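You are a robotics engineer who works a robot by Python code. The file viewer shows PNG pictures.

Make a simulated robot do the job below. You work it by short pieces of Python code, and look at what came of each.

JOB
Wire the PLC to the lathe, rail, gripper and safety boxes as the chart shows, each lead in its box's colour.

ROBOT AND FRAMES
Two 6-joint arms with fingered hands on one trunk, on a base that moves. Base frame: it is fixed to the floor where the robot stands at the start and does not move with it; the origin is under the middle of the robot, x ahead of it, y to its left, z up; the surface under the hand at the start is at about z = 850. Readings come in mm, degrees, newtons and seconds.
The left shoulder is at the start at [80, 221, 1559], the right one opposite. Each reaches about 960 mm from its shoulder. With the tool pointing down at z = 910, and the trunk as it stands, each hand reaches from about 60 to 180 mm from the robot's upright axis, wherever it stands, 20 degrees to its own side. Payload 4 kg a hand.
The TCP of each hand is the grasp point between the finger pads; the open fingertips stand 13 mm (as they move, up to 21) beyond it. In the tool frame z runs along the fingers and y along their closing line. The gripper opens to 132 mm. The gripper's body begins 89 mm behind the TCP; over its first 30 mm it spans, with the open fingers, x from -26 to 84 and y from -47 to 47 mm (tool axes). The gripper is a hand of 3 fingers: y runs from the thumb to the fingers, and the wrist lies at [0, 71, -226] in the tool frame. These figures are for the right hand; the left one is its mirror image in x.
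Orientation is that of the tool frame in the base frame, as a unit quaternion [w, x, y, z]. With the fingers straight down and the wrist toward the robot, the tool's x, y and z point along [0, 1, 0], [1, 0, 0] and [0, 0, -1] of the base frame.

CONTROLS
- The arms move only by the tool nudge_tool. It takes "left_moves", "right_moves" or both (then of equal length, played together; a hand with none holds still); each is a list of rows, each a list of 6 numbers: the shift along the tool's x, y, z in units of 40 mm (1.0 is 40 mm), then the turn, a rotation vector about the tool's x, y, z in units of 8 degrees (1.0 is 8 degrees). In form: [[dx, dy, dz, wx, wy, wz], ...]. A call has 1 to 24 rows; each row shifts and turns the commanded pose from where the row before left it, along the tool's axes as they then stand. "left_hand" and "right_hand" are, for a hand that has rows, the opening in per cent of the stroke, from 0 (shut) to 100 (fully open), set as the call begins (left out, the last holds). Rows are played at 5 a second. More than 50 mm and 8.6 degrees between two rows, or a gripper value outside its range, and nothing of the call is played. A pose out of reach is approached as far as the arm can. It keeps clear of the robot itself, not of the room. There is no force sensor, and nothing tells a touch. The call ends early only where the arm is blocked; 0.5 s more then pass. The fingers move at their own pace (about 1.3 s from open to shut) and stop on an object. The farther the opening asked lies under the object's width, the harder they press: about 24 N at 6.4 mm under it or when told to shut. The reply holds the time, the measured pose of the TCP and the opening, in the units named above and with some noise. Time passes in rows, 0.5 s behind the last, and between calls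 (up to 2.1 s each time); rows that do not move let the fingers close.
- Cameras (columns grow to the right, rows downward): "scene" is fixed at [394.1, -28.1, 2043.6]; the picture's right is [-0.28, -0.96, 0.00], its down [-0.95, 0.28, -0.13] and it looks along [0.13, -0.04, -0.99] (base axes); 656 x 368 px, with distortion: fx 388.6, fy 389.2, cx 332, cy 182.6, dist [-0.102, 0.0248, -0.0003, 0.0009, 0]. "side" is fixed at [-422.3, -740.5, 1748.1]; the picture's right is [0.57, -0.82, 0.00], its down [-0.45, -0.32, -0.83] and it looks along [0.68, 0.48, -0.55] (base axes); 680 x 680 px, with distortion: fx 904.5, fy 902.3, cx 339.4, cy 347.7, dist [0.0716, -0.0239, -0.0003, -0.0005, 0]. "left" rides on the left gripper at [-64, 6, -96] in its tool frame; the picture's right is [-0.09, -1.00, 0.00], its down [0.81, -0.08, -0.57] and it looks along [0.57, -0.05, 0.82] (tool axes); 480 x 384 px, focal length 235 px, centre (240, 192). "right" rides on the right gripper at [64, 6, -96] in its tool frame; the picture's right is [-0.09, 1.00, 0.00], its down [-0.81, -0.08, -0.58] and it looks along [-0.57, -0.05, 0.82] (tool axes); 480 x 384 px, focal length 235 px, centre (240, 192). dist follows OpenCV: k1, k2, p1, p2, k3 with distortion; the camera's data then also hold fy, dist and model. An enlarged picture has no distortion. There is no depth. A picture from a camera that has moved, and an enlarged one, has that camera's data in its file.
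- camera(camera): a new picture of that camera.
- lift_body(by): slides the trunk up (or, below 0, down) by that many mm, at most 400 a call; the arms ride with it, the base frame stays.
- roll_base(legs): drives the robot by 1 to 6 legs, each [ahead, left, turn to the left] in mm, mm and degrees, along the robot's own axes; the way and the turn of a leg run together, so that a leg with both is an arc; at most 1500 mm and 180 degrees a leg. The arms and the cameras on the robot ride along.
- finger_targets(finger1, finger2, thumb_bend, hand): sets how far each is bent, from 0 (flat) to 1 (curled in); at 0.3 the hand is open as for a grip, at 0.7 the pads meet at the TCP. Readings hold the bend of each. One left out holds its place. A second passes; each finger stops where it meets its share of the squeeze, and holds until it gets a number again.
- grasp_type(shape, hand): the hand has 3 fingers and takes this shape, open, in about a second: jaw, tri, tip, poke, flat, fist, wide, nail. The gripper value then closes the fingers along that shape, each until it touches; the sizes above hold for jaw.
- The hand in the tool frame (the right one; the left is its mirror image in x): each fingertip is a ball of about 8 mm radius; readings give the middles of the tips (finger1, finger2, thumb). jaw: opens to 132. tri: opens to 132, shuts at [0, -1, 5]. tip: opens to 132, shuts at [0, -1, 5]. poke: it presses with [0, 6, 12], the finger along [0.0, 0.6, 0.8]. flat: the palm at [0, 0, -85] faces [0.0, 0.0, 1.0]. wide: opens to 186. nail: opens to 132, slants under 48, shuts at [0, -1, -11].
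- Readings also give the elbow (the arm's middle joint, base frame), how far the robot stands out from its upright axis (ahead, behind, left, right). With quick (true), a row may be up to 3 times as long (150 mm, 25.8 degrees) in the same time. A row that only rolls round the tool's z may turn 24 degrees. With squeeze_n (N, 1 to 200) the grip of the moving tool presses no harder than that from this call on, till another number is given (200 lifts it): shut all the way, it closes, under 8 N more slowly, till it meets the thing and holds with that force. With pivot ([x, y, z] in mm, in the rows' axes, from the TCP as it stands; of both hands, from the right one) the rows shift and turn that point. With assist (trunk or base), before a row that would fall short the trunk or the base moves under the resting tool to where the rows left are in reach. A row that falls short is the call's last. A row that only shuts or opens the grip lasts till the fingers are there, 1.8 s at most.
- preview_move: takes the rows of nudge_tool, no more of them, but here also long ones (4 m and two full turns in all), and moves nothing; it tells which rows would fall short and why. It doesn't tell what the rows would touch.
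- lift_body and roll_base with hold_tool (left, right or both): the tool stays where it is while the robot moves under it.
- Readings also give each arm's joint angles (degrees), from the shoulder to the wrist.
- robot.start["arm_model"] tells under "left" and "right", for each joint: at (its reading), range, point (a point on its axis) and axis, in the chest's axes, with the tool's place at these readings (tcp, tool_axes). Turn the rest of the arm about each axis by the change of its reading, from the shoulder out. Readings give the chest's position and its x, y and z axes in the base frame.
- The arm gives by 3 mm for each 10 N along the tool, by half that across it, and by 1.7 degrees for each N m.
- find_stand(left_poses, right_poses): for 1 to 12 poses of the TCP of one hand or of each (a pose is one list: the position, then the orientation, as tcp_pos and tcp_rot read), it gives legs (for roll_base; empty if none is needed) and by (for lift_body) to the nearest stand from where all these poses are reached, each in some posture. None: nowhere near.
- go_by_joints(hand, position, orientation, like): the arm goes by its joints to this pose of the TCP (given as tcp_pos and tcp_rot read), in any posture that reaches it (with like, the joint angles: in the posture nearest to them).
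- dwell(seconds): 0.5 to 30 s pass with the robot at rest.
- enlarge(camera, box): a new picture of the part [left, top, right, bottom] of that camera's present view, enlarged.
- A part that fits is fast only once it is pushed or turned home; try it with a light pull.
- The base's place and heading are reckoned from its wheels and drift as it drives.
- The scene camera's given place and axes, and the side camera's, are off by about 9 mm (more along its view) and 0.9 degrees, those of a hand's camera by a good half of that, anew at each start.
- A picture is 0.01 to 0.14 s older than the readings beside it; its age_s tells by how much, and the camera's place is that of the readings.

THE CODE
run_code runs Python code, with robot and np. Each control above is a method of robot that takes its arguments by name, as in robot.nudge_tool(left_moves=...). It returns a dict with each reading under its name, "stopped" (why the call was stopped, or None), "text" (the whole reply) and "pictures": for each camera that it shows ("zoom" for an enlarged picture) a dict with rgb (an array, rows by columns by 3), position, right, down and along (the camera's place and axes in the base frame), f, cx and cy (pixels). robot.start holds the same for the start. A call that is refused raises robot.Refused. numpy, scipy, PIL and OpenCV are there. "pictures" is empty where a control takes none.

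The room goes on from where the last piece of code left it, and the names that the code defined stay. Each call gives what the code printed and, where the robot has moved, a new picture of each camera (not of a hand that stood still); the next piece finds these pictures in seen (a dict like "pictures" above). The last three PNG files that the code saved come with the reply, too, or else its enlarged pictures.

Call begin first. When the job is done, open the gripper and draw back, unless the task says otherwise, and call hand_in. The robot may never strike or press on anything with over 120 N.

Request:
begin()

```text
The code runs in /workdir/runs/start0.
clock: 0.0
left_tcp_pos: [599.7, 221.3, 943.7]
left_tcp_rot: [0.0, 0.707, 0.708, 0.0]
left_grip_width: 131.9
left_shape: jaw
left_bend: [0.3, 0.3, 0.3]
left_fingertips: [[-11.9, 73.3, 4.5], [12.1, 73.6, 4.9], [-0.4, -75.6, 3.6]]
left_joint angles: [0.0, 38.6, 0.0, 37.6, 0.0, -115.9, 0.0]
left_elbow: [344.1, 221.1, 1288.4]
right_tcp_pos: [600.2, -221.5, 942.9]
right_tcp_rot: [0.0, 0.707, 0.707, 0.0]
right_grip_width: 132.0
right_shape: jaw
right_bend: [0.3, 0.3, 0.3]
right_fingertips: [[12.7, 73.5, 5.3], [-12.4, 73.8, 4.5], [0.1, -75.2, 4.0]]
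right_joint angles: [0.0, 38.7, 0.0, 37.4, 0.0, -115.9, 0.0]
right_elbow: [343.5, -219.7, 1289.6]
trunk travel left (down, up): [-811.0, 29.0]
robot x, y, heading: [-2.4, -1.7, -0.1]
stands out: [726.0, 290.0, 293.0, 293.0]
chest position: [5.4, -0.8, 1558.0]
chest axes: [[1.0, 0.0, -0.0036], [0.0, 1.0, 0.0], [0.0036, 0.0, 1.0]]
at 0 s; pictures: scene, right, left, side
```

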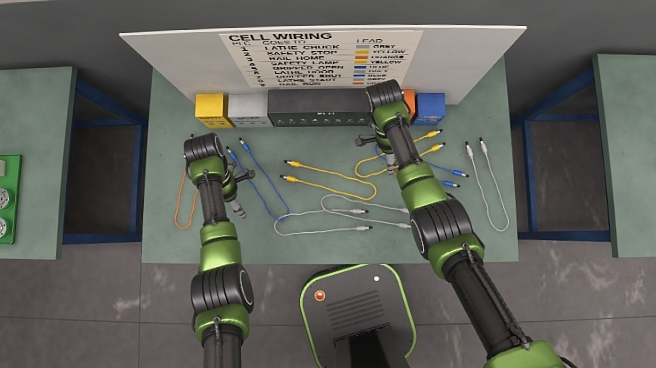

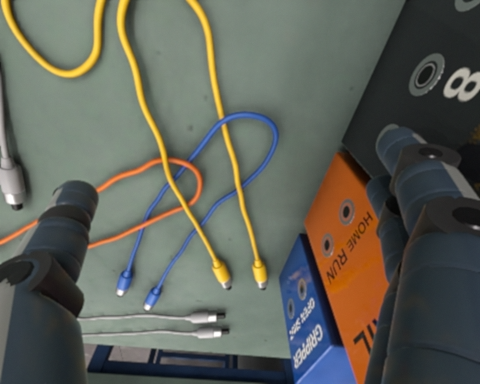

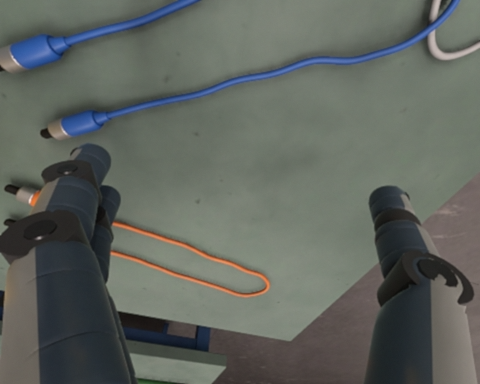

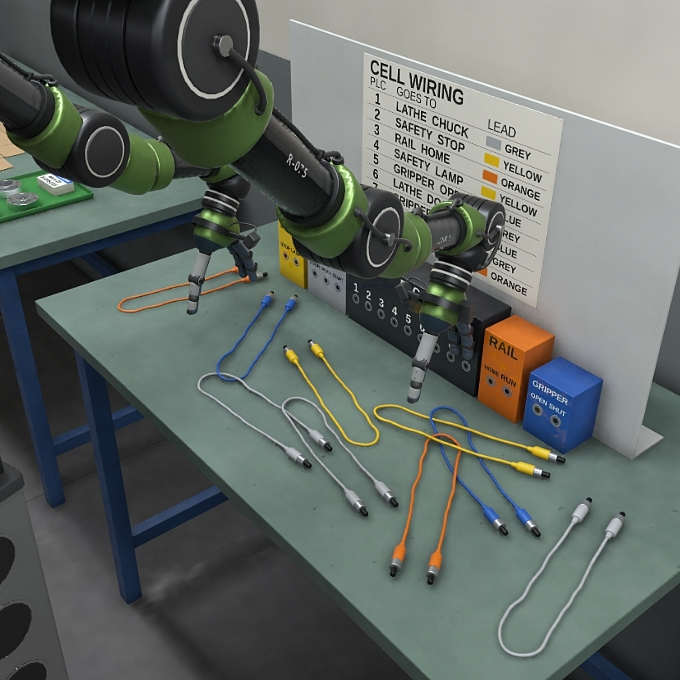

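```python
import numpy as np, cv2
from PIL import Image
print(robot.start.keys())
print(robot.start['arm_model'])
for k,v in robot.start['pictures'].items():
    print(k,{a:b for a,b in v.items() if a!='rgb'})
r=robot.enlarge(camera='scene',box=[200,20,440,140])
Image.fromarray(r['pictures']['zoom']['rgb']).save('a.png')
print({a:b for a,b in r['pictures']['zoom'].items() if a!='rgb'}, r['pictures']['zoom']['rgb'].shape)
r=robot.enlarge(camera='side',box=[350,40,580,310])
Image.fromarray(r['pictures']['zoom']['rgb']).save('b.png')
r=robot.enlarge(camera='side',box=[260,200,460,400])
Image.fromarray(r['pictures']['zoom']['rgb']).save('c.png')
```

```text
dict_keys(['stopped', 'text', 'clock', 'left_tcp_pos', 'left_tcp_rot', 'left_grip_width', 'left_shape', 'left_bend', 'left_fingertips', 'left_joint angles', 'left_elbow', 'right_tcp_pos', 'right_tcp_rot', 'right_grip_width', 'right_shape', 'right_bend', 'right_fingertips', 'right_joint angles', 'right_elbow', 'trunk travel left (down, up)', 'robot x, y, heading', 'stands out', 'chest position', 'chest axes', 'pictures', 'arm_model'])
{'left': {'at': [0.01, 38.56, 0.0, 37.63, 0.01, -115.94, -0.01], 'range': [[-107.0, 107.0], [-66.0, 124.0], [0.0, 0.0], [2.0, 147.0], [-164.0, 164.0], [-115.0, 115.0], [-172.0, 172.0]], 'point': [[74.0, 220.8, 104.0], [74.4, 220.8, 0.4], [144.8, 220.9, -87.3], [338.8, 220.9, -268.2], [436.2, 220.9, -330.9], [662.2, 221.0, -385.6], [617.7, 221.0, -439.6]], 'axis': [[-0.0036, 0.0, 1.0], [0.0002, -1.0, 0.0], [0.0, 0.0, 0.0], [0.0002, -1.0, 0.0], [-0.9719, -0.0002, 0.2353], [0.0003, -1.0, 0.0002], [0.6367, 0.0004, 0.7711]], 'slides': [False, False, False, False, False, False, False], 'tcp': [593.3, 220.9, -611.8], 'tool_axes': [[-0.0002, 1.0, -0.0003], [1.0, 0.0002, 0.0079], [0.0079, -0.0003, -1.0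]]}, 'right': {'at': [0.0, 38.73, 0.0, 37.35, 0.0, -115.94, 0.01], 'range': [[-107.0, 107.0], [-66.0, 124.0], [0.0, 0.0], [2.0, 147.0], [-164.0, 164.0], [-115.0, 115.0], [-172.0, 172.0]], 'point': [[74.0, -220.8, 104.0], [74.4, -220.8, 0.4], [145.1, -220.8, -87.1], [339.6, -220.8, -267.4], [436.9, -220.8, -330.3], [662.8, -220.9, -385.4], [618.2, -220.9, -439.3]], 'axis': [[0.0036, 0.0, -1.0], [-0.0001, -1.0, 0.0], [0.0, 0.0, 0.0], [-0.0001, -1.0, 0.0], [0.9715, -0.0001, -0.2371], [-0.0001, -1.0, 0.0], [-0.6382, 0.0, -0.7699]], 'slides': [False, False, False, False, False, False, False], 'tcp': [593.5, -220.9, -611.4], 'tool_axes': [[0.0001, 1.0, -0.0001], [1.0, -0.0001, 0.006], [0.006, -0.0001, -1.0]]}}
scene {'position': array([ 394.1,  -28.1, 2043.6]), 'right': array([-0.2775, -0.9607,  0.    ]), 'down': array([-0.952 ,  0.275 , -0.1344]), 'along': array([ 0.1291, -0.0373, -0.9909]), 'f': 388.6, 'cx': 332.0, 'cy': 182.6, 'fy': 389.2, 'dist': array([-0.102 ,  0.0248, -0.0003,  0.0009,  0.    ]), 'model': 'radial', 'age_s': 0.078}
right {'position': array([ 606.5, -156.7, 1038.8]), 'right': array([ 0.9957, -0.0927, -0.001 ]), 'down': array([-0.0753, -0.8148,  0.5747]), 'along': array([-0.0541, -0.5722, -0.8183]), 'f': 235.0, 'cx': 240.0, 'cy': 192.0, 'age_s': 0.095}
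left {'position': array([ 604.4,  157.4, 1039. ]), 'right': array([-9.956e-01, -9.430e-02, -3.000e-04]), 'down': array([-0.0774,  0.815 ,  0.5742]), 'along': array([-0.0539,  0.5717, -0.8187]), 'f': 235.0, 'cx': 240.0, 'cy': 192.0, 'age_s': 0.07}
side {'position': array([-422.3, -740.5, 1748.1]), 'right': array([ 0.5729, -0.8196,  0.    ]), 'down': array([-0.4518, -0.3158, -0.8344]), 'along': array([ 0.6839,  0.478 , -0.5512]), 'f': 904.5, 'cx': 339.4, 'cy': 347.7, 'fy': 902.3, 'dist': array([ 0.0716, -0.0239, -0.0003, -0.0005,  0.    ]), 'model': 'radial', 'age_s': 0.097}
{'position': array([ 394.1,  -28.1, 2043.6]), 'right': array([-0.2775, -0.9607,  0.    ]), 'down': array([-0.952 ,  0.275 , -0.1344]), 'along': array([ 0.1291, -0.0373, -0.9909]), 'f': 1033.4, 'cx': 361.8, 'cy': 465.5, 'age_s': 0.078} (373, 656, 3)
at 0 s; pictures: a.png, b.png, c.png
```

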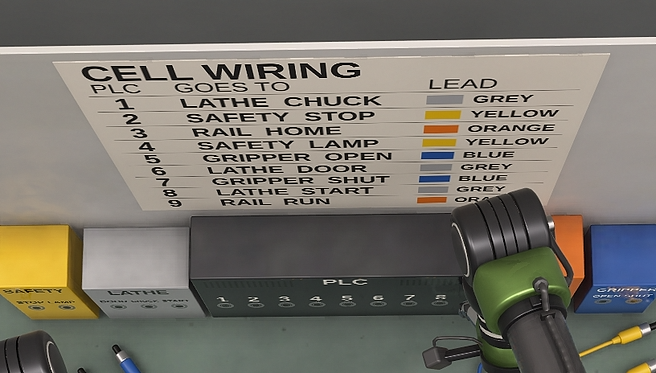

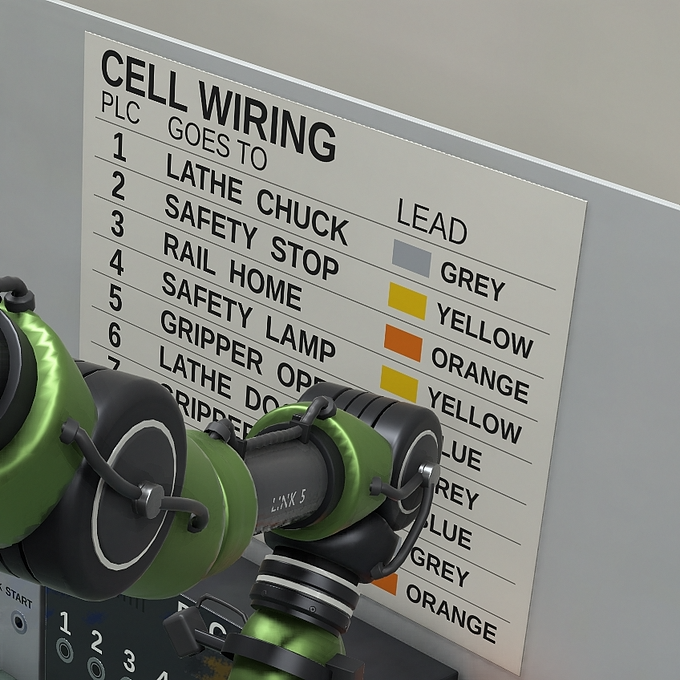

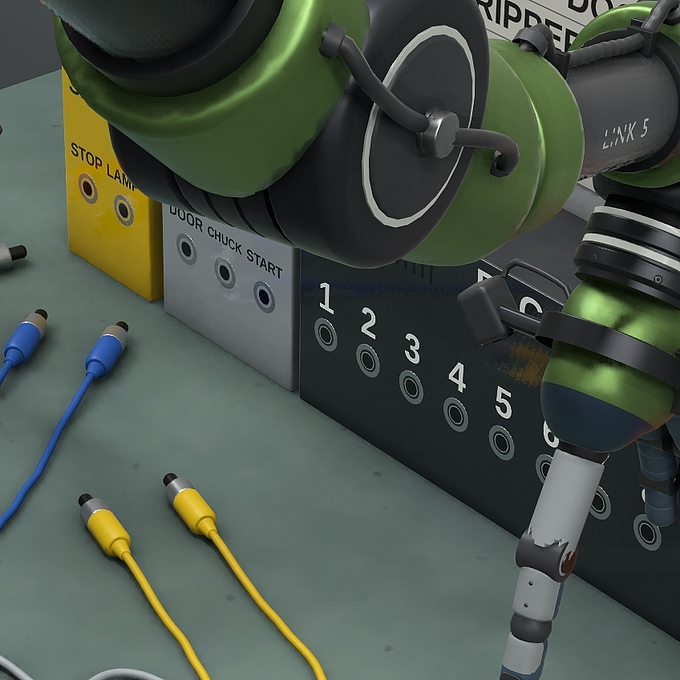

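```python
import time
from scipy.spatial.transform import Rotation as Rot
np.set_printoptions(precision=2,suppress=True,linewidth=160)
def q2R(q): return Rot.from_quat([q[1],q[2],q[3],q[0]]).as_matrix()
def R2q(R):
    q=Rot.from_matrix(R).as_quat(); return [float(q[3]),float(q[0]),float(q[1]),float(q[2])]
def ray(c,uv):
    uv=np.array(uv,float)
    K=np.array([[c['f'],0,c['cx']],[0,c.get('fy',c['f']),c['cy']],[0,0,1]])
    d=np.array(c['dist']) if 'dist' in c else np.zeros(5)
    p=cv2.undistortPointsIter(uv.reshape(1,1,2),K,d,None,None,(3,50,1e-9)).ravel()
    v=np.array(c['right'])*p[0]+np.array(c['down'])*p[1]+np.array(c['along'])
    return np.array(c['position'],float),v/np.linalg.norm(v)
def proj(c,P):
    P=np.atleast_2d(np.array(P,float))
    M=np.array([c['right'],c['down'],c['along']])
    X=(P-np.array(c['position']))@M.T
    K=np.array([[c['f'],0,c['cx']],[0,c.get('fy',c['f']),c['cy']],[0,0,1]])
    d=np.array(c['dist']) if 'dist' in c else np.zeros(5)
    return cv2.projectPoints(X,np.zeros(3),np.zeros(3),K,d)[0].reshape(-1,2).squeeze()
def onz(c,uv,z):
    o,v=ray(c,uv); return o+v*(z-o[2])/v[2]
def tri(obs):
    A=np.zeros((3,3));b=np.zeros(3);rs=[]
    for c,uv in obs:
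        o,v=ray(c,uv);M=np.eye(3)-np.outer(v,v);A+=M;b+=M@o;rs.append((o,M))
    P=np.linalg.solve(A,b)
    return P,[round(float(np.linalg.norm(M@(P-o))),2) for o,M in rs]
def zoom(cam,box,name=None):
    z=robot.enlarge(camera=cam,box=[int(b) for b in box])['pictures']['zoom']
    if name: Image.fromarray(z['rgb']).save(name)
    return z
S=robot.start['pictures']
for n,a,b in [('blueL1',(228,147),(272,291)),('yel1',(284,161),(284,347)),('grey',(481,138),(623,514)),('bench corner',(142,262),(36,300))]:
    print(n,tri([(S['scene'],a),(S['side'],b)]),onz(S['scene'],a,858),onz(S['side'],b,858))
z1=zoom('scene',[160,100,330,250],'a.png')
z2=zoom('scene',[330,100,520,250],'b.png')
z3=zoom('side',[440,300,640,500],'c.png')
```

```text
blueL1 (array([730.72, 209.83, 894.14]), [9.2, 9.2]) [747.7  210.28 858.  ] [772.59 256.74 858.  ]
yel1 (array([628.01,  73.53, 878.92]), [31.96, 31.96]) [654.98  51.87 858.  ] [627.24 113.83 858.  ]
grey (array([ 544.4 , -544.64,  884.94]), [10.83, 10.83]) [ 554.36 -566.96  858.  ] [ 563.6  -531.29  858.  ]
bench corner (array([464.63, 556.11, 882.24]), [11.51, 11.51]) [474.12 558.97 858.  ] [484.5  605.14 858.  ]
at 0 s; pictures: a.png, b.png, c.png
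```

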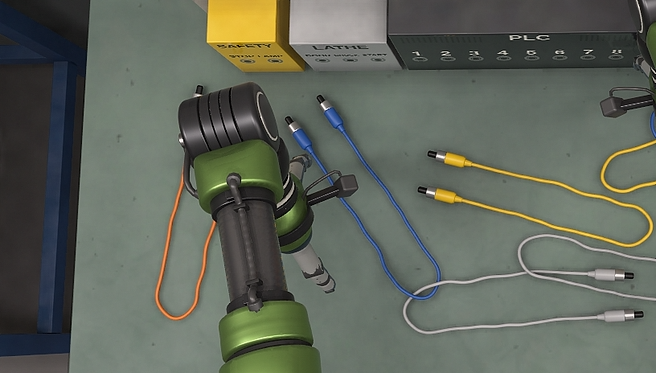

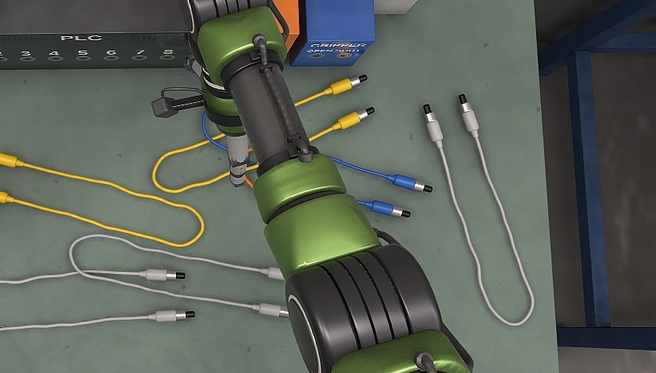

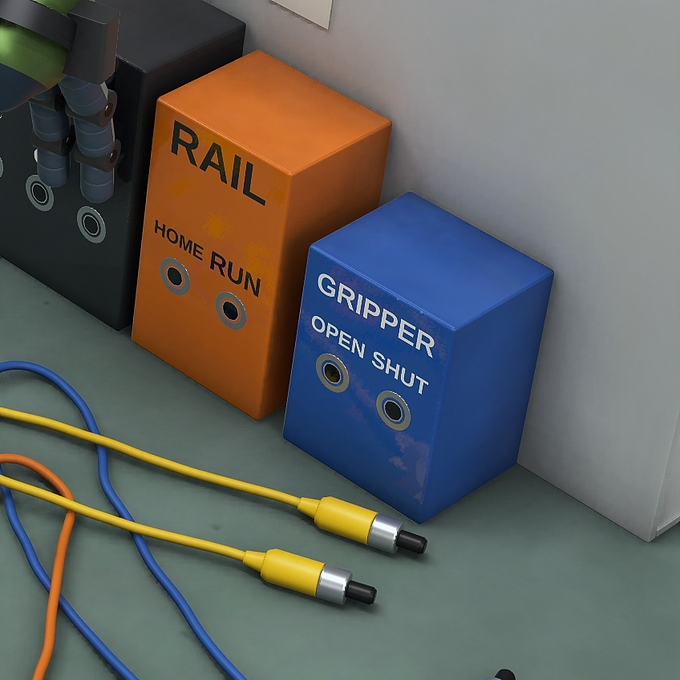

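```python
from scipy.optimize import least_squares
last=dict(robot.start)
def upd(r):
    global last
    for k,v in r.items():
        if k not in('pictures',): last[k]=v
    if r.get('stopped'): print('STOPPED:',r['stopped'])
    return r
def pose(h): return np.array(last[h+'_tcp_pos'],float),q2R(last[h+'_tcp_rot'])
def mkrows(p0,R0,wps,step=40,deg=7.5):
    rows=[];p=np.array(p0,float);R=R0.copy()
    for (p1,R1) in wps:
        p1=np.array(p1,float)
        rv=Rot.from_matrix(R.T@R1).as_rotvec()
        n=max(1,int(np.ceil(max(np.linalg.norm(p1-p)/step,np.degrees(np.linalg.norm(rv))/deg)-1e-9)))
        d=(p1-p)/n;w=rv/n
        for i in range(n):
            rows.append([float(x) for x in list(R.T@d/40)+list(np.degrees(w)/8)])
            p=p+d;R=R@Rot.from_rotvec(w).as_matrix()
    return rows
def play(h,rows,grip=None,**kw):
    r=None
    for i in range(0,len(rows),24):
        a={h+'_moves':rows[i:i+24]}
        if grip is not None: a[h+'_hand']=grip
        r=upd(robot.nudge_tool(**a,**kw))
        if r['stopped']: break
    return r
def go(h,p=None,R=None,step=40,deg=7.5,grip=None,**kw):
    p0,R0=pose(h)
    if p is None:p=p0
    if R is None:R=R0
    return play(h,mkrows(p0,R0,[(p,R)],step,deg),grip,**kw)
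AM=robot.start['arm_model']
def chest():
    return np.array(last['chest position'],float),np.array(last['chest axes'],float).T
def fk(h,q,ch=None,full=False):
    m=AM[h];T=np.eye(4);pts=[]
    for i in range(7):
        a=np.array(m['axis'][i]);pt=np.array(m['point'][i])
        pts.append((T@np.r_[pt,1])[:3])
        if np.linalg.norm(a)<.5: continue
        Ri=Rot.from_rotvec(a/np.linalg.norm(a)*np.radians(q[i]-m['at'][i])).as_matrix()
        Ti=np.eye(4);Ti[:3,:3]=Ri;Ti[:3,3]=pt-Ri@pt;T=T@Ti
    c,C=ch if ch is not None else chest()
    p=c+C@(T@np.r_[m['tcp'],1])[:3];R=C@T[:3,:3]@np.array(m['tool_axes']).T
    if full: return p,R,[c+C@x for x in pts]
    return p,R
def st(h):
    p,R=pose(h);print(h,p,'x',R[:,0],'z',R[:,2],'q',last[h+'_joint angles'],'w',last[h+'_grip_width'])
for h in('left','right'):
    print(fk(h,last[h+'_joint angles']))
pl,Rl=pose('left');pr,Rr=pose('right')
rl=mkrows(pl,Rl,[(pl+[-40,0,40],Rl),(np.array([430,400,1080.]),Rl)])
rr=mkrows(pr,Rr,[(pr+[-50,10,10],Rr),(np.array([380,-480,1080.]),Rr)])
print(robot.preview_move(left_moves=rl)['text']);print(robot.preview_move(right_moves=rr)['text'])
```

```text
(array([596.9 , 220.07, 944.24]), array([[-0.  ,  1.  ,  0.01],
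       [ 1.  ,  0.  , -0.  ],
       [-0.  ,  0.01, -1.  ]]))
(array([ 596.84, -221.68,  944.36]), array([[-0.,  1.,  0.],
       [ 1.,  0.,  0.],
       [ 0.,  0., -1.]]))
left hand would fall short: row 1, 2, 3, 4, 5, 6, 7, 8, 9 (row 1: joint 5 at its end (1 is at the shoulder); short by 29.0 mm and 0.0 degrees; no clear posture reaches the last pose from here; it does with the base 450.0 mm ahead and 0.0 to the left; with assist the robot looks for a place from which the rows are in reach)
left fingertips at the last pose, as now bent (base frame): [[502.0, 388.0, 1075.0], [502.0, 412.0, 1075.0], [353.0, 400.0, 1076.0]]
right hand would fall short: row 1, 2, 3, 4, 5, 6, 7, 8, 9, 10, 11 (row 1: joint 5 at its end (1 is at the shoulder); short by 26.0 mm and 0.0 degrees; no clear posture reaches the last pose from here; it does with the base 318.0 mm ahead and 318.0 to the left; with assist the robot looks for a place from which the rows are in reach)
right fingertips at the last pose, as now bent (base frame): [[452.0, -467.0, 1076.0], [452.0, -491.0, 1076.0], [303.0, -479.0, 1077.0]]
at 0 s; pictures: scene, side
```

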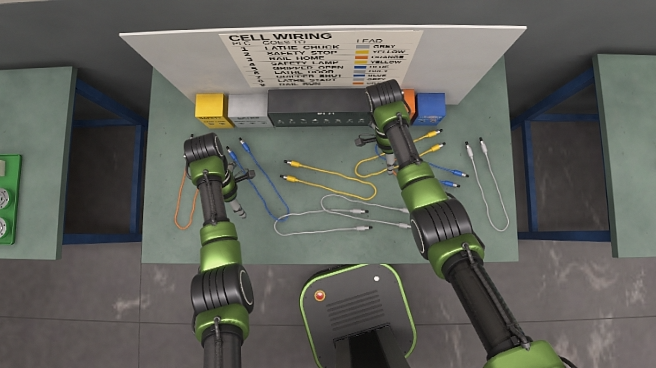

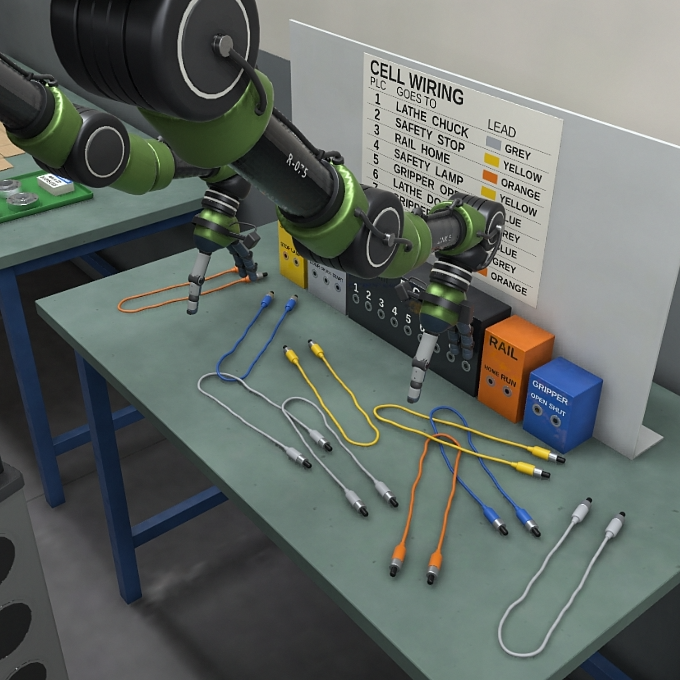

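```python
def Rz(d): return Rot.from_euler('z',d,degrees=True).as_matrix()
def Raxis(a,d): a=np.array(a,float);return Rot.from_rotvec(a/np.linalg.norm(a)*np.radians(d)).as_matrix()
def Rtool(h,head,tilt=0,roll=0):
    # head: heading of the plug's nose (deg, base frame); tilt>0: fingers point forward (toward nose); roll about nose axis
    n=np.array([1,0,0.]);z=np.array([0,0,-1.]);x=-n if h=='right' else n
    R=np.c_[x,np.cross(z,x),z]
    return Rz(head)@Raxis([1,0,0],roll)@Raxis([0,1,0],-tilt)@R
def ik(h,p,R,ch=None):
    m=AM[h];c,C=ch if ch is not None else chest()
    pt=np.array(m['point']);R0=np.array(m['tool_axes']).T;t0=np.array(m['tcp'])
    wt=R0.T@(pt[5]-t0)
    Rc=C.T@R;w=C.T@(np.array(p)-c)+Rc@wt
    s=pt[1];d=w-s;yaw=np.degrees(np.arctan2(d[1],d[0]));r=np.hypot(d[0],d[1])
    a=pt[3]-pt[1];b=pt[5]-pt[3];L1=np.hypot(a[0],a[2]);L2=np.hypot(b[0],b[2]);D=np.hypot(r,d[2])
    if D>L1+L2-0.5: return []
    e1=np.degrees(np.arctan2(a[2],a[0]));e2=np.degrees(np.arctan2(b[2],b[0]))
    bend=np.degrees(np.arccos(np.clip((D*D-L1*L1-L2*L2)/(2*L1*L2),-1,1)))
    el=np.degrees(np.arctan2(d[2],r))-np.degrees(np.arccos(np.clip((D*D+L1*L1-L2*L2)/(2*L1*D),-1,1)))
    at=m['at'];sg=1 if h=='left' else -1
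    q1=sg*yaw;q2=at[1]+el-e1;q4=at[3]+bend-(e2-e1)
    R3=Rz(yaw)@Raxis([0,-1,0],q2-at[1]+q4-at[3])
    a5=np.array(m['axis'][4]);a5=a5/np.linalg.norm(a5);a6=np.array([0,-1.,0]);a7=np.array(m['axis'][6]);a7=a7/np.linalg.norm(a7)
    Rw=R3.T@Rc@R0.T@Raxis(a6,at[5])  # = R5 R6(q6) R7(about a5)
    B=np.c_[a5,a6,np.cross(a5,a6)];Bq,_=np.linalg.qr(B);Bq=Bq*np.sign(np.diag(Bq.T@B))
    e=Rot.from_matrix(Bq.T@Rw@Bq).as_euler('XYX',degrees=True)
    wrap=lambda x:(x+180)%360-180
    return [np.array([q1,q2,0,q4,wrap(e[0]+180),-e[1],wrap(e[2]+180)]),np.array([q1,q2,0,q4,e[0],e[1],e[2]])]
def margin(h,q):
    rg=np.array(AM[h]['range']);mm=np.minimum(q-rg[:,0],rg[:,1]-q);mm[2]=999;mm[3]=min(q[3]-14,147-q[3]);return mm.min(),int(mm.argmin())
for h in('left','right'):
    print(ik(h,*pose(h)))
    for hd in(-16,):
        p=[480,221 if h=='left' else -221,1050]
        for q in ik(h,p,Rtool(h,hd)):
            pp,RR=fk(h,q);print(q,margin(h,q),pp,np.degrees(Rot.from_matrix(RR.T@Rtool(h,hd)).magnitude()))
c=S['right']
for uv in [(343,141),(305,222),(304,233),(280,272)]: print(onz(c,uv,850))
```

```text
[array([   0.14,   40.11,    0.  ,   34.68,   -0.08, -114.78,   -0.09]), array([  0.14,  40.11,   0.  ,  34.68, 179.92, 114.78, 179.91])]
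[  -9.95    2.55    0.    109.04  -40.95 -102.59 -108.63] (np.float64(12.410691911237294), 5) [ 480.25  221.42 1050.13] 0.05457662909063861
[ -9.95   2.55   0.   109.04 139.05 102.59  71.37] (np.float64(12.410691911237294), 5) [ 480.11  221.34 1049.99] 0.053807373107534376
[array([  -0.01,   40.41,    0.  ,   33.96,   -0.  , -114.37,   -0.01]), array([ -0.01,  40.41,   0.  ,  33.96, 180.  , 114.37, 179.99])]
[  -9.25    8.24    0.    102.07  -43.05 -121.53  -84.42] (np.float64(-6.52538441774351), 5) [ 480.06 -221.4  1050.1 ] 0.038515910080202324
[ -9.25   8.24   0.   102.07 136.95 121.53  95.58] (np.float64(-6.52538441774351), 5) [ 480.   -221.28 1049.96] 0.03250344568313726
[ 686.28 -243.95  850.  ]
[ 660.13 -334.52  850.  ]
[ 660.1 -351.1  850. ]
[ 633.71 -419.02  850.  ]
at 0 s; pictures: none, as the robot has not moved
```

```python
def interp(p0,R0,wps,step=20,deg=5):
    out=[];p=np.array(p0,float);R=R0
    for p1,R1 in wps:
        p1=np.array(p1,float);rv=Rot.from_matrix(R.T@R1).as_rotvec()
        n=max(1,int(np.ceil(max(np.linalg.norm(p1-p)/step,np.degrees(np.linalg.norm(rv))/deg))))
        for i in range(1,n+1): out.append((p+(p1-p)*i/n,R@Rot.from_rotvec(rv*i/n).as_matrix()))
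        p,R=p1,R1
    return out
def check(h,wps,p0=None,R0=None,q0=None,ch=None,verbose=True):
    if p0 is None: p0,R0=pose(h)
    q=np.array(last[h+'_joint angles'] if q0 is None else q0,float);worst=(999,None,None);jump=0
    for i,(p,R) in enumerate(interp(p0,R0,wps)):
        s=ik(h,p,R,ch)
        if not s: 
            if verbose:print('unreachable',p)
            return -999,q
        qn=min(s,key=lambda x:np.abs((x-q+180)%360-180).sum());qn=q+(qn-q+180)%360-180
        jump=max(jump,np.abs(qn-q).max());q=qn
        m=margin(h,q)
        if m[0]<worst[0]: worst=(round(float(m[0]),1),m[1],p)
    if verbose: print(h,'worst margin',worst,'jump',round(jump,1),'end q',q)
    return worst[0],q
pl,Rl=pose('left');pr,Rr=pose('right')
wl=[(pl+[0,0,0],Rtool('left',50)),(pl+[-10,30,40],Rtool('left',0)),([500,620,1000],Rtool('left',30))]
wr=[(pr+[0,5,0],Rtool('right',-50)),(pr+[-40,0,40],Rtool('right',0)),([480,-400,1000],Rtool('right',-10)),([300,-700,1000],Rtool('right',-40))]
check('left',wl);check('right',wr)
print(robot.preview_move(left_moves=mkrows(pl,Rl,wl,45,8))['text']);print(robot.preview_move(right_moves=mkrows(pr,Rr,wr[:3],45,8))['text'])
```

```text
left worst margin (0.3, 5, array([599.7, 221.3, 943.7])) jump 5.5 end q [ 36.57  30.83   0.    60.46 -39.64 -86.76 -95.89]
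right worst margin (0.7, 5, array([ 600.2 , -220.88,  942.9 ])) jump 5.4 end q [  57.83   18.68    0.     79.27  -37.72  -84.98 -108.87]
every row is in reach
left fingertips at the last pose, as now bent (base frame): [[525.0, 550.0, 995.0], [546.0, 562.0, 995.0], [461.0, 685.0, 995.0]]
every row is in reach
right fingertips at the last pose, as now bent (base frame): [[479.0, -324.0, 996.0], [503.0, -329.0, 996.0], [465.0, -473.0, 997.0]]
at 0 s; pictures: scene, side
```

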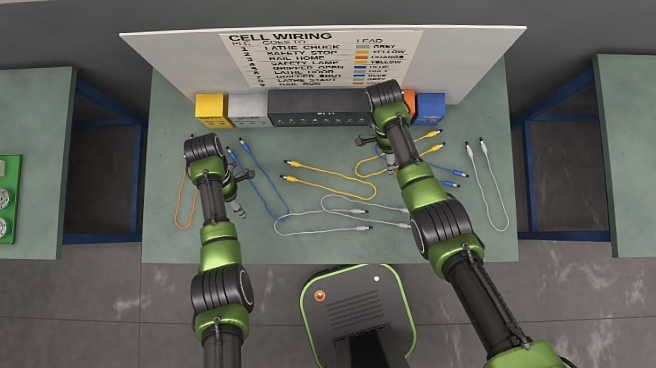

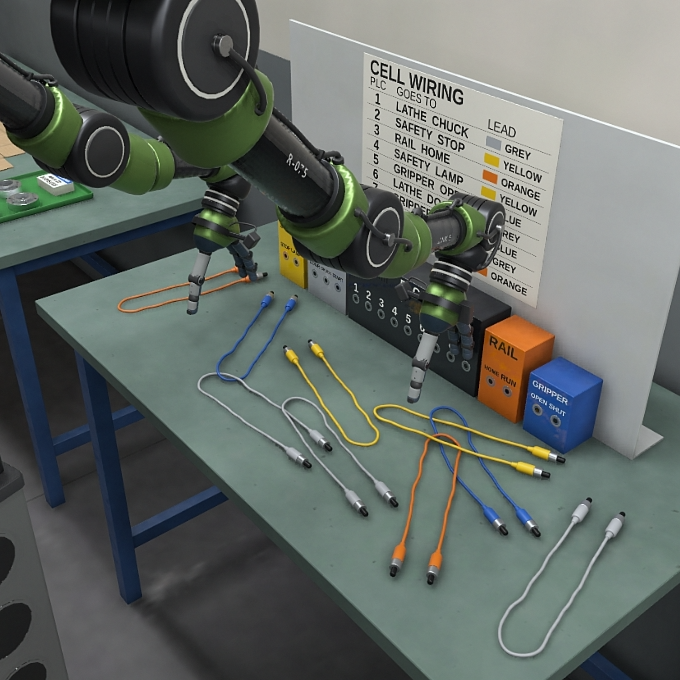

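```python
Z6=[[0,0,0,0,0,0]]
upd(robot.nudge_tool(left_moves=Z6*3,right_moves=Z6*3,left_hand=35,right_hand=35))
r=play('right',mkrows(*pose('right'),wr[:3],35,6))
st('right');pR1=r['pictures']['right']
Image.fromarray(pR1['rgb']).save('a.png')
r=play('right',mkrows(*pose('right'),wr[3:],40,6))
r=play('left',mkrows(*pose('left'),wl,35,6))
st('right');st('left');print(r['text'])
```

```text
right [ 478.8 -400.5  999.3] x [-0.99  0.17  0.  ] z [-0.  0. -1.] q [15.1, 6.6, 0.0, 95.8, -40.1, -96.2, -102.0] w 45.8
Traceback (most recent call last):
  File "code6", line 5, in <module>
    st('right');pR1=r['pictures']['right']
                    ~~~~~~~~~~~~~^^^^^^^^^
KeyError: 'right'
at 8 s; pictures: scene, right, left, side
```

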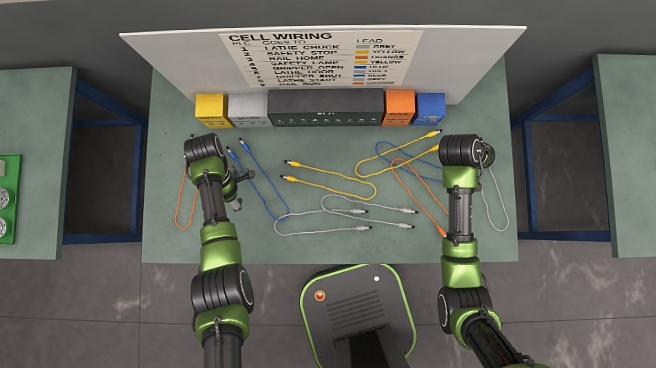

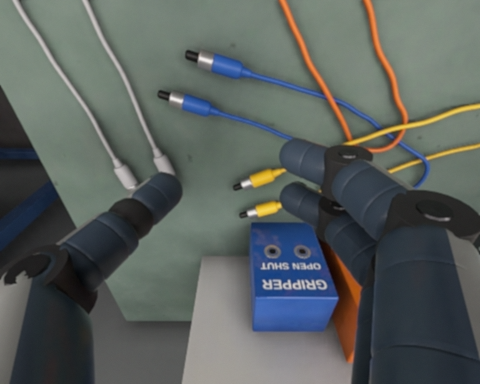

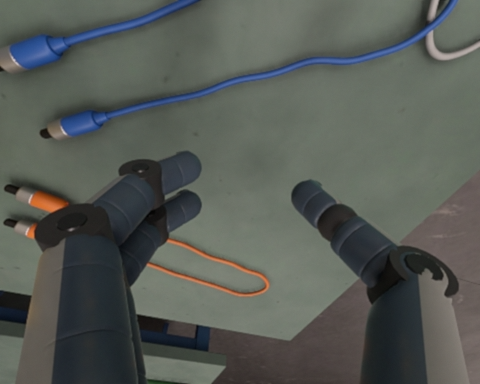

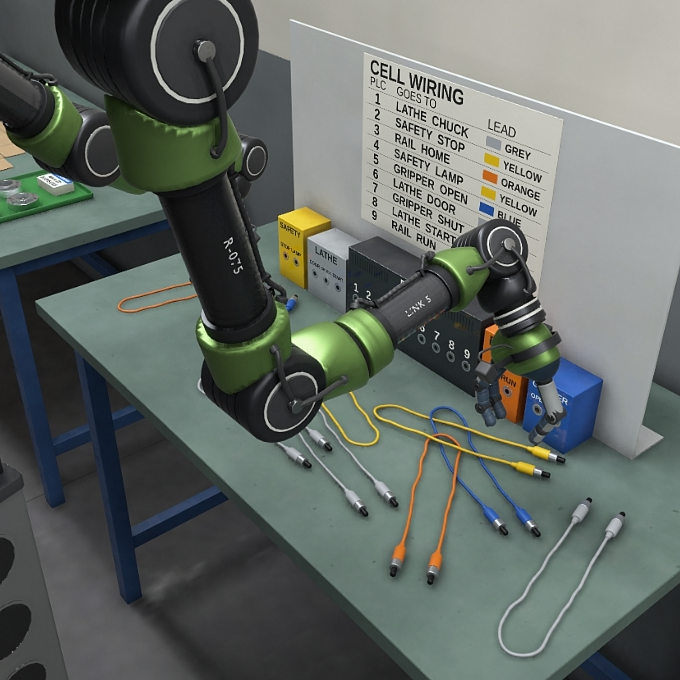

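```python
def snap(h):
    r=upd(robot.camera(camera=h));c=r['pictures'][h]
    if h in('left','right'): c['tp'],c['tR']=pose(h)
    return c
pR1=snap('right');print({a:b for a,b in pR1.items() if a!='rgb'});print(last['text'])
r=play('right',mkrows(*pose('right'),wr[3:],40,6))
r=play('left',mkrows(*pose('left'),wl,35,6))
st('right');st('left');print(r['text'])
z1=zoom('scene',[150,85,350,250],'a.png')
z2=zoom('scene',[320,85,520,250],'b.png')
```

```text
{'position': array([ 417.8, -384.6, 1096.8]), 'right': array([ 0.26,  0.96, -0.  ]), 'down': array([ 0.79, -0.21,  0.57]), 'along': array([ 0.55, -0.15, -0.82]), 'f': 235.0, 'cx': 240.0, 'cy': 192.0, 'age_s': 0.082, 'tp': array([ 478.8, -400.5,  999.3]), 'tR': array([[-0.99,  0.17, -0.  ],
       [ 0.17,  0.99,  0.  ],
       [ 0.  , -0.  , -1.  ]])}
taken
right [ 299.9 -701.  1001.6] x [-0.77  0.64  0.  ] z [ 0.  0. -1.] q [58.3, 18.6, 0.0, 79.8, -37.6, -84.9, -109.4] w 45.8
left [500.5 622.9 998.8] x [ 0.87  0.5  -0.  ] z [-0. -0. -1.] q [37.0, 30.6, 0.0, 60.8, -39.6, -86.5, -96.3] w 47.2
clock: 17.8
left_tcp_pos: [500.5, 622.9, 998.8]
left_tcp_rot: [0.0, 0.966, 0.258, -0.001]
left_grip_width: 47.2
left_shape: jaw
left_bend: [0.56, 0.56, 0.55]
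left_fingertips: [[-11.9, 30.8, 5.4], [12.1, 30.7, 4.8], [0.2, -31.5, 4.4]]
left_joint angles: [37.0, 30.6, 0.0, 60.8, -39.6, -86.5, -96.3]
left_elbow: [260.5, 355.4, 1254.2]
right_tcp_pos: [299.9, -701.0, 1001.6]
right_tcp_rot: [0.0, 0.342, 0.94, 0.0]
right_grip_width: 45.8
right_shape: jaw
right_bend: [0.56, 0.56, 0.56]
right_fingertips: [[12.3, 31.1, 5.2], [-12.2, 31.1, 5.0], [-0.1, -32.2, 3.8]]
right_joint angles: [58.3, 18.6, 0.0, 79.8, -37.6, -84.9, -109.4]
right_elbow: [166.4, -352.4, 1214.6]
left joints allow a turn about the tool's z of: [70.0, -70.0]
trunk travel left (down, up): [-811.0, 29.0]
robot x, y, heading: [-2.4, -1.7, -0.1]
stands out: [598.0, 290.0, 689.0, 761.0]
chest position: [3.6, -1.0, 1558.3]
chest axes: [[1.0, 0.0, -0.0022], [0.0, 1.0, 0.0002], [0.0022, -0.0002, 1.0]]
at 18 s; pictures: scene, right, left, side, a.png, b.png
```

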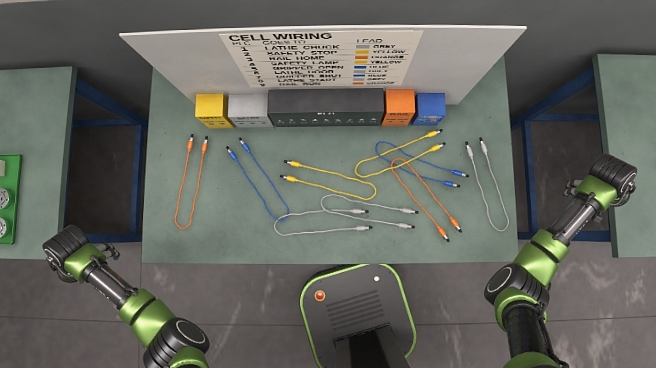

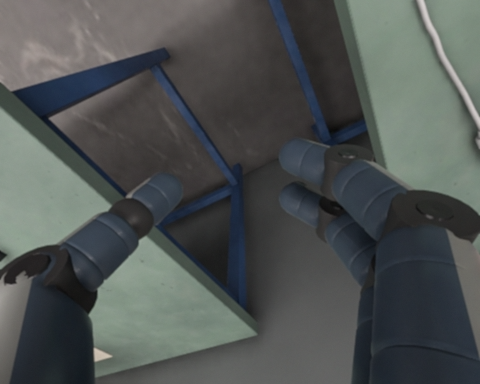

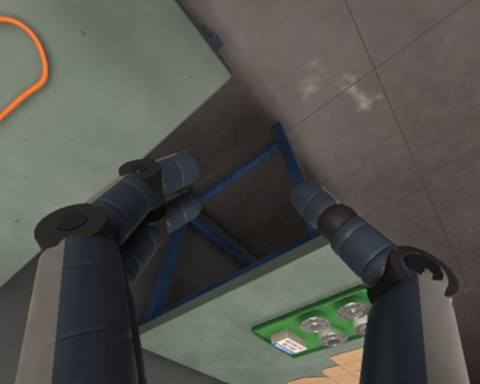

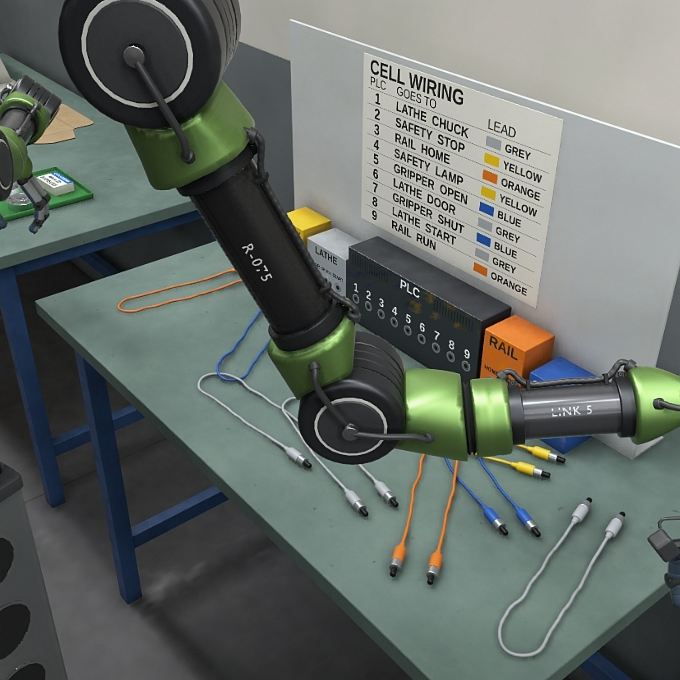

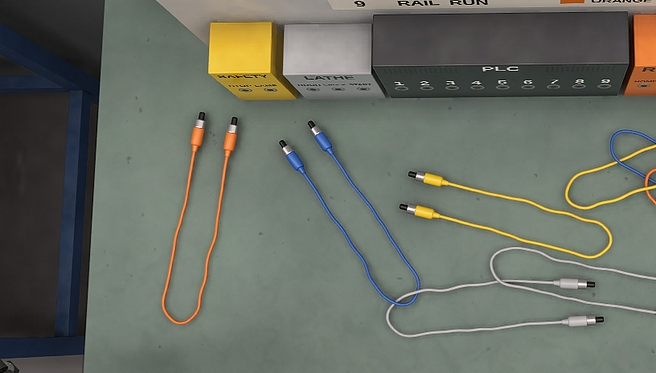

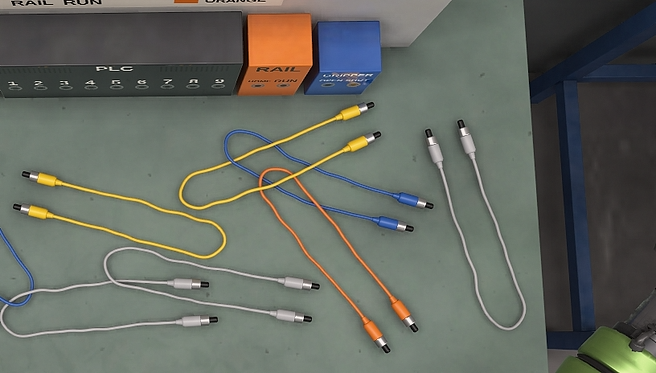

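```python
clean=dict(seen['scene']);Image.fromarray(clean['rgb']).save('clean.png')
ZT=850
pl_px={'oL1':(z1,(202,112),(195,152)),'oL2':(z1,(235,117),(227,156)),'bL1':(z1,(281,141),(302,174)),'bL2':(z1,(310,121),(332,155)),
'yC1':(z1,(408,174),(449,184)),'yC2':(z1,(399,206),(440,216)),'gA1':(z1,(595,285),(553,283)),'gA2':(z1,(604,320),(562,322)),
'gB1':(z2,(320,287),(279,281)),'gB2':(z2,(312,320),(270,314)),'yR1':(z2,(374,104),(336,118)),'yR2':(z2,(381,133),(343,150)),
'bR1':(z2,(434,206),(393,196)),'bR2':(z2,(414,229),(374,220)),'oR1':(z2,(416,331),(392,298)),'oR2':(z2,(389,352),(364,317)),
'gR1':(z2,(428,129),(441,169)),'gR2':(z2,(460,120),(473,160))}
PL={}
for k,(c,a,b) in pl_px.items():
    A=onz(c,a,ZT+9);B=onz(c,b,ZT+9);d=A-B;PL[k]=(A-d/np.linalg.norm(d)*36,np.degrees(np.arctan2(d[1],d[0])))
    print(k,PL[k][0],round(PL[k][1]),round(np.linalg.norm(d)))
for n,c,uv in [('saf L',z1,(240,98)),('saf R',z1,(297,98)),('plc L',z1,(386,97)),('plc R',z2,(236,95)),('gr R',z2,(364,94)),('edgeL',clean,(142,262)),('edgeR',clean,(518,260))]: print(n,onz(c,uv,ZT))
zoom('scene',[345,125,445,205],'a.png');zoom('scene',[260,175,380,245],'b.png');zoom('side',[375,520,455,600],'c.png');
```

```text
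oL1 [788.55 325.04 859.  ] -23 58
oL2 [768.92 282.77 859.  ] -25 57
bL1 [715.18 202.5  859.  ] 17 57
bL2 [731.97 155.8  859.  ] 17 59
yC1 [635.8   21.68 859.  ] 60 60
yC2 [595.33  45.69 859.  ] 60 59
gA1 [ 442.83 -120.86  859.  ] -109 58
gA2 [ 390.05 -117.87  859.  ] -103 58
gB1 [ 400.95 -268.92  859.  ] -114 57
gB2 [ 360.71 -244.41  859.  ] -114 58
yR1 [ 609.63 -419.3   859.  ] -86 58
yR2 [ 564.43 -415.8   859.  ] -82 60
bR1 [ 467.67 -458.57  859.  ] -120 59
bR2 [ 444.06 -420.92  859.  ] -119 57
oR1 [ 326.19 -398.43  859.  ] -162 55
oR2 [ 309.47 -353.94  859.  ] -162 58
gR1 [ 520.53 -516.64  859.  ] -1 60
gR2 [ 520.33 -564.31  859.  ] -1 60
saf L [829.9  256.32 850.  ]
saf R [807.18 177.65 850.  ]
plc L [773.13  54.44 850.  ]
plc R [ 681.63 -272.27  850.  ]
gr R [ 632.04 -449.29  850.  ]
edgeL [474.66 562.93 850.  ]
edgeR [ 157.69 -559.09  850.  ]
at 18 s; pictures: a.png, b.png, c.png
```

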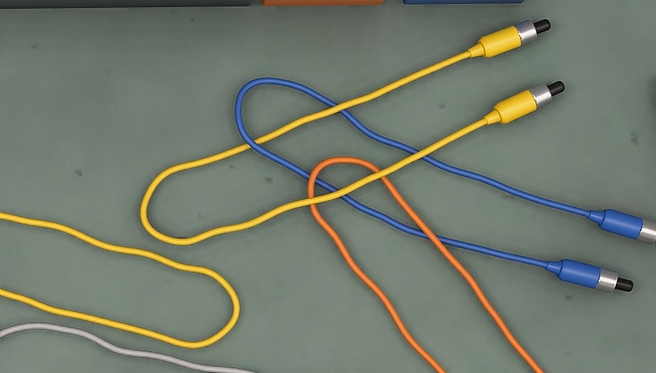

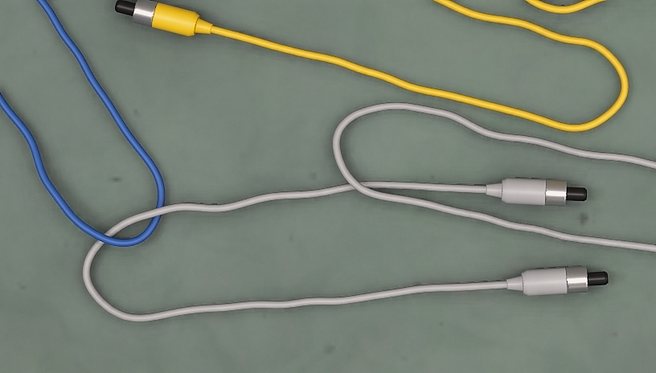

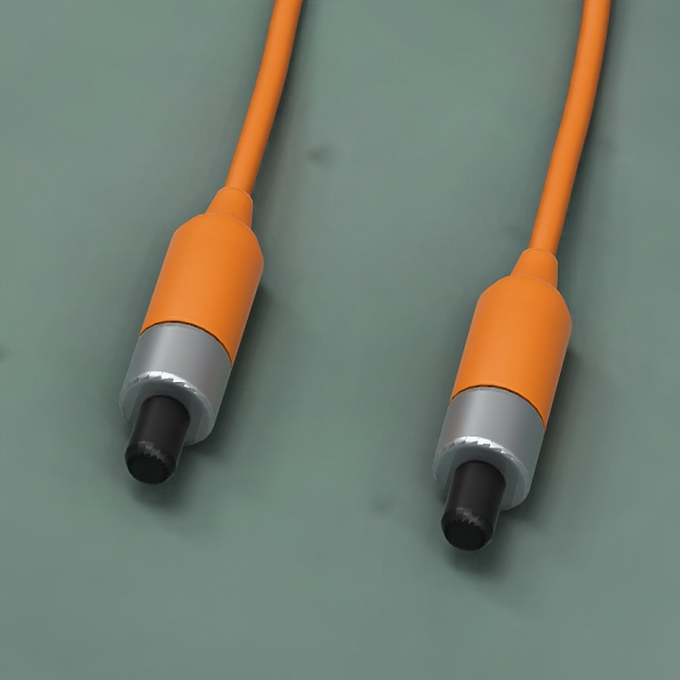

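```python
upd(robot.nudge_tool(left_moves=Z6*3,right_moves=Z6*3,left_hand=11,right_hand=11))
print(last['right_fingertips'],last['right_bend'],last['right_grip_width'])
def toolcam(c):
    p,R=c['tp'],c['tR'];d=dict(c)
    d['position']=R.T@(c['position']-p)
    for k in('right','down','along'): d[k]=R.T@c[k]
    return d
def onplane(c,uv,n,d):
    o,v=ray(c,uv);n=np.array(n,float);return o+v*(d-o@n)/(v@n)
def rectify(c,origin,ex,ey,xr,yr,s=4):
    xs=np.arange(xr[0],xr[1],1/s);ys=np.arange(yr[1],yr[0],-1/s)
    X,Y=np.meshgrid(xs,ys);P=np.array(origin)+X[...,None]*np.array(ex)+Y[...,None]*np.array(ey)
    M=np.array([c['right'],c['down'],c['along']]);Q=(P-c['position'])@M.T
    x=Q[...,0]/Q[...,2];y=Q[...,1]/Q[...,2]
    if 'dist' in c:
        k=c['dist'];r2=x*x+y*y;f=1+k[0]*r2+k[1]*r2*r2
        x,y=x*f+2*k[2]*x*y+k[3]*(r2+2*x*x),y*f+k[2]*(r2+2*y*y)+2*k[3]*x*y
    u=c['f']*x+c['cx'];v=c.get('fy',c['f'])*y+c['cy']
    u[Q[...,2]<=0]=-10
    return cv2.remap(c['rgb'],u.astype(np.float32),v.astype(np.float32),cv2.INTER_CUBIC)
def grid(img,xr,yr,s,d=10,col=(255,255,0),alpha=.35):
    o=img.copy()
    for x in np.arange(np.ceil(xr[0]/d)*d,xr[1],d):
        u=int(round((x-xr[0])*s));cv2.line(o,(u,0),(u,img.shape[0]),col,1)
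    for y in np.arange(np.ceil(yr[0]/d)*d,yr[1],d):
        v=int(round((yr[1]-y)*s));cv2.line(o,(0,v),(img.shape[1],v),col,1)
    o=cv2.addWeighted(o,alpha,img,1-alpha,0)
    dd=d*max(1,int(np.ceil(38/(d*s))))
    for x in np.arange(np.ceil(xr[0]/dd)*dd,xr[1],dd): cv2.putText(o,'%d'%x,(int((x-xr[0])*s)+2,12),0,.4,(255,255,255),1)
    for y in np.arange(np.ceil(yr[0]/dd)*dd,yr[1],dd): cv2.putText(o,'%d'%y,(2,int((yr[1]-y)*s)-2),0,.4,(255,255,255),1)
    return o
c=snap('right');tc=toolcam(c);print(tc['position'],tc['right'],tc['down'],tc['along'])
a=grid(rectify(tc,[12,0,0],[0,1,0],[0,0,-1],(0,90),(-25,80),5),(0,90),(-25,80),5)
b=grid(rectify(tc,[0,0,0],[0,1,0],[0,0,-1],(-90,0),(-25,80),5),(-90,0),(-25,80),5)
Image.fromarray(np.hstack([b,a])).save('a.png')
for sh in('tip','nail'):
    upd(robot.grasp_type(shape=sh,hand='right'));upd(robot.nudge_tool(right_moves=Z6,right_hand=11))
    print(sh,last['right_fingertips'],last['right_bend'],last['right_grip_width'])
    tc=toolcam(snap('right'))
    a=grid(rectify(tc,[12,0,0],[0,1,0],[0,0,-1],(0,90),(-25,80),5),(0,90),(-25,80),5)
    b=grid(rectify(tc,[0,0,0],[0,1,0],[0,0,-1],(-90,0),(-25,80),5),(-90,0),(-25,80),5)
    Image.fromarray(np.hstack([b,a])).save(sh+'.png')
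```

```text
[[12.6, 15.4, 4.9], [-11.4, 15.3, 4.7], [-0.1, -16.1, 4.0]] [0.66, 0.66, 0.66] 13.4
[ 64.32   6.25 -96.36] [-0.09  1.   -0.  ] [-0.81 -0.08 -0.58] [-0.57 -0.05  0.82]
tip [[12.2, 11.7, 4.1], [-11.9, 11.4, 4.0], [0.0, -11.4, 3.3]] [0.68, 0.68, 0.67] 13.1
nail [[12.1, 15.4, -11.0], [-11.4, 15.6, -12.5], [0.0, -14.9, -13.4]] [0.72, 0.72, 0.52] 15.4
at 26 s; pictures: scene, right, left, side, a.png, tip.png, nail.png
```

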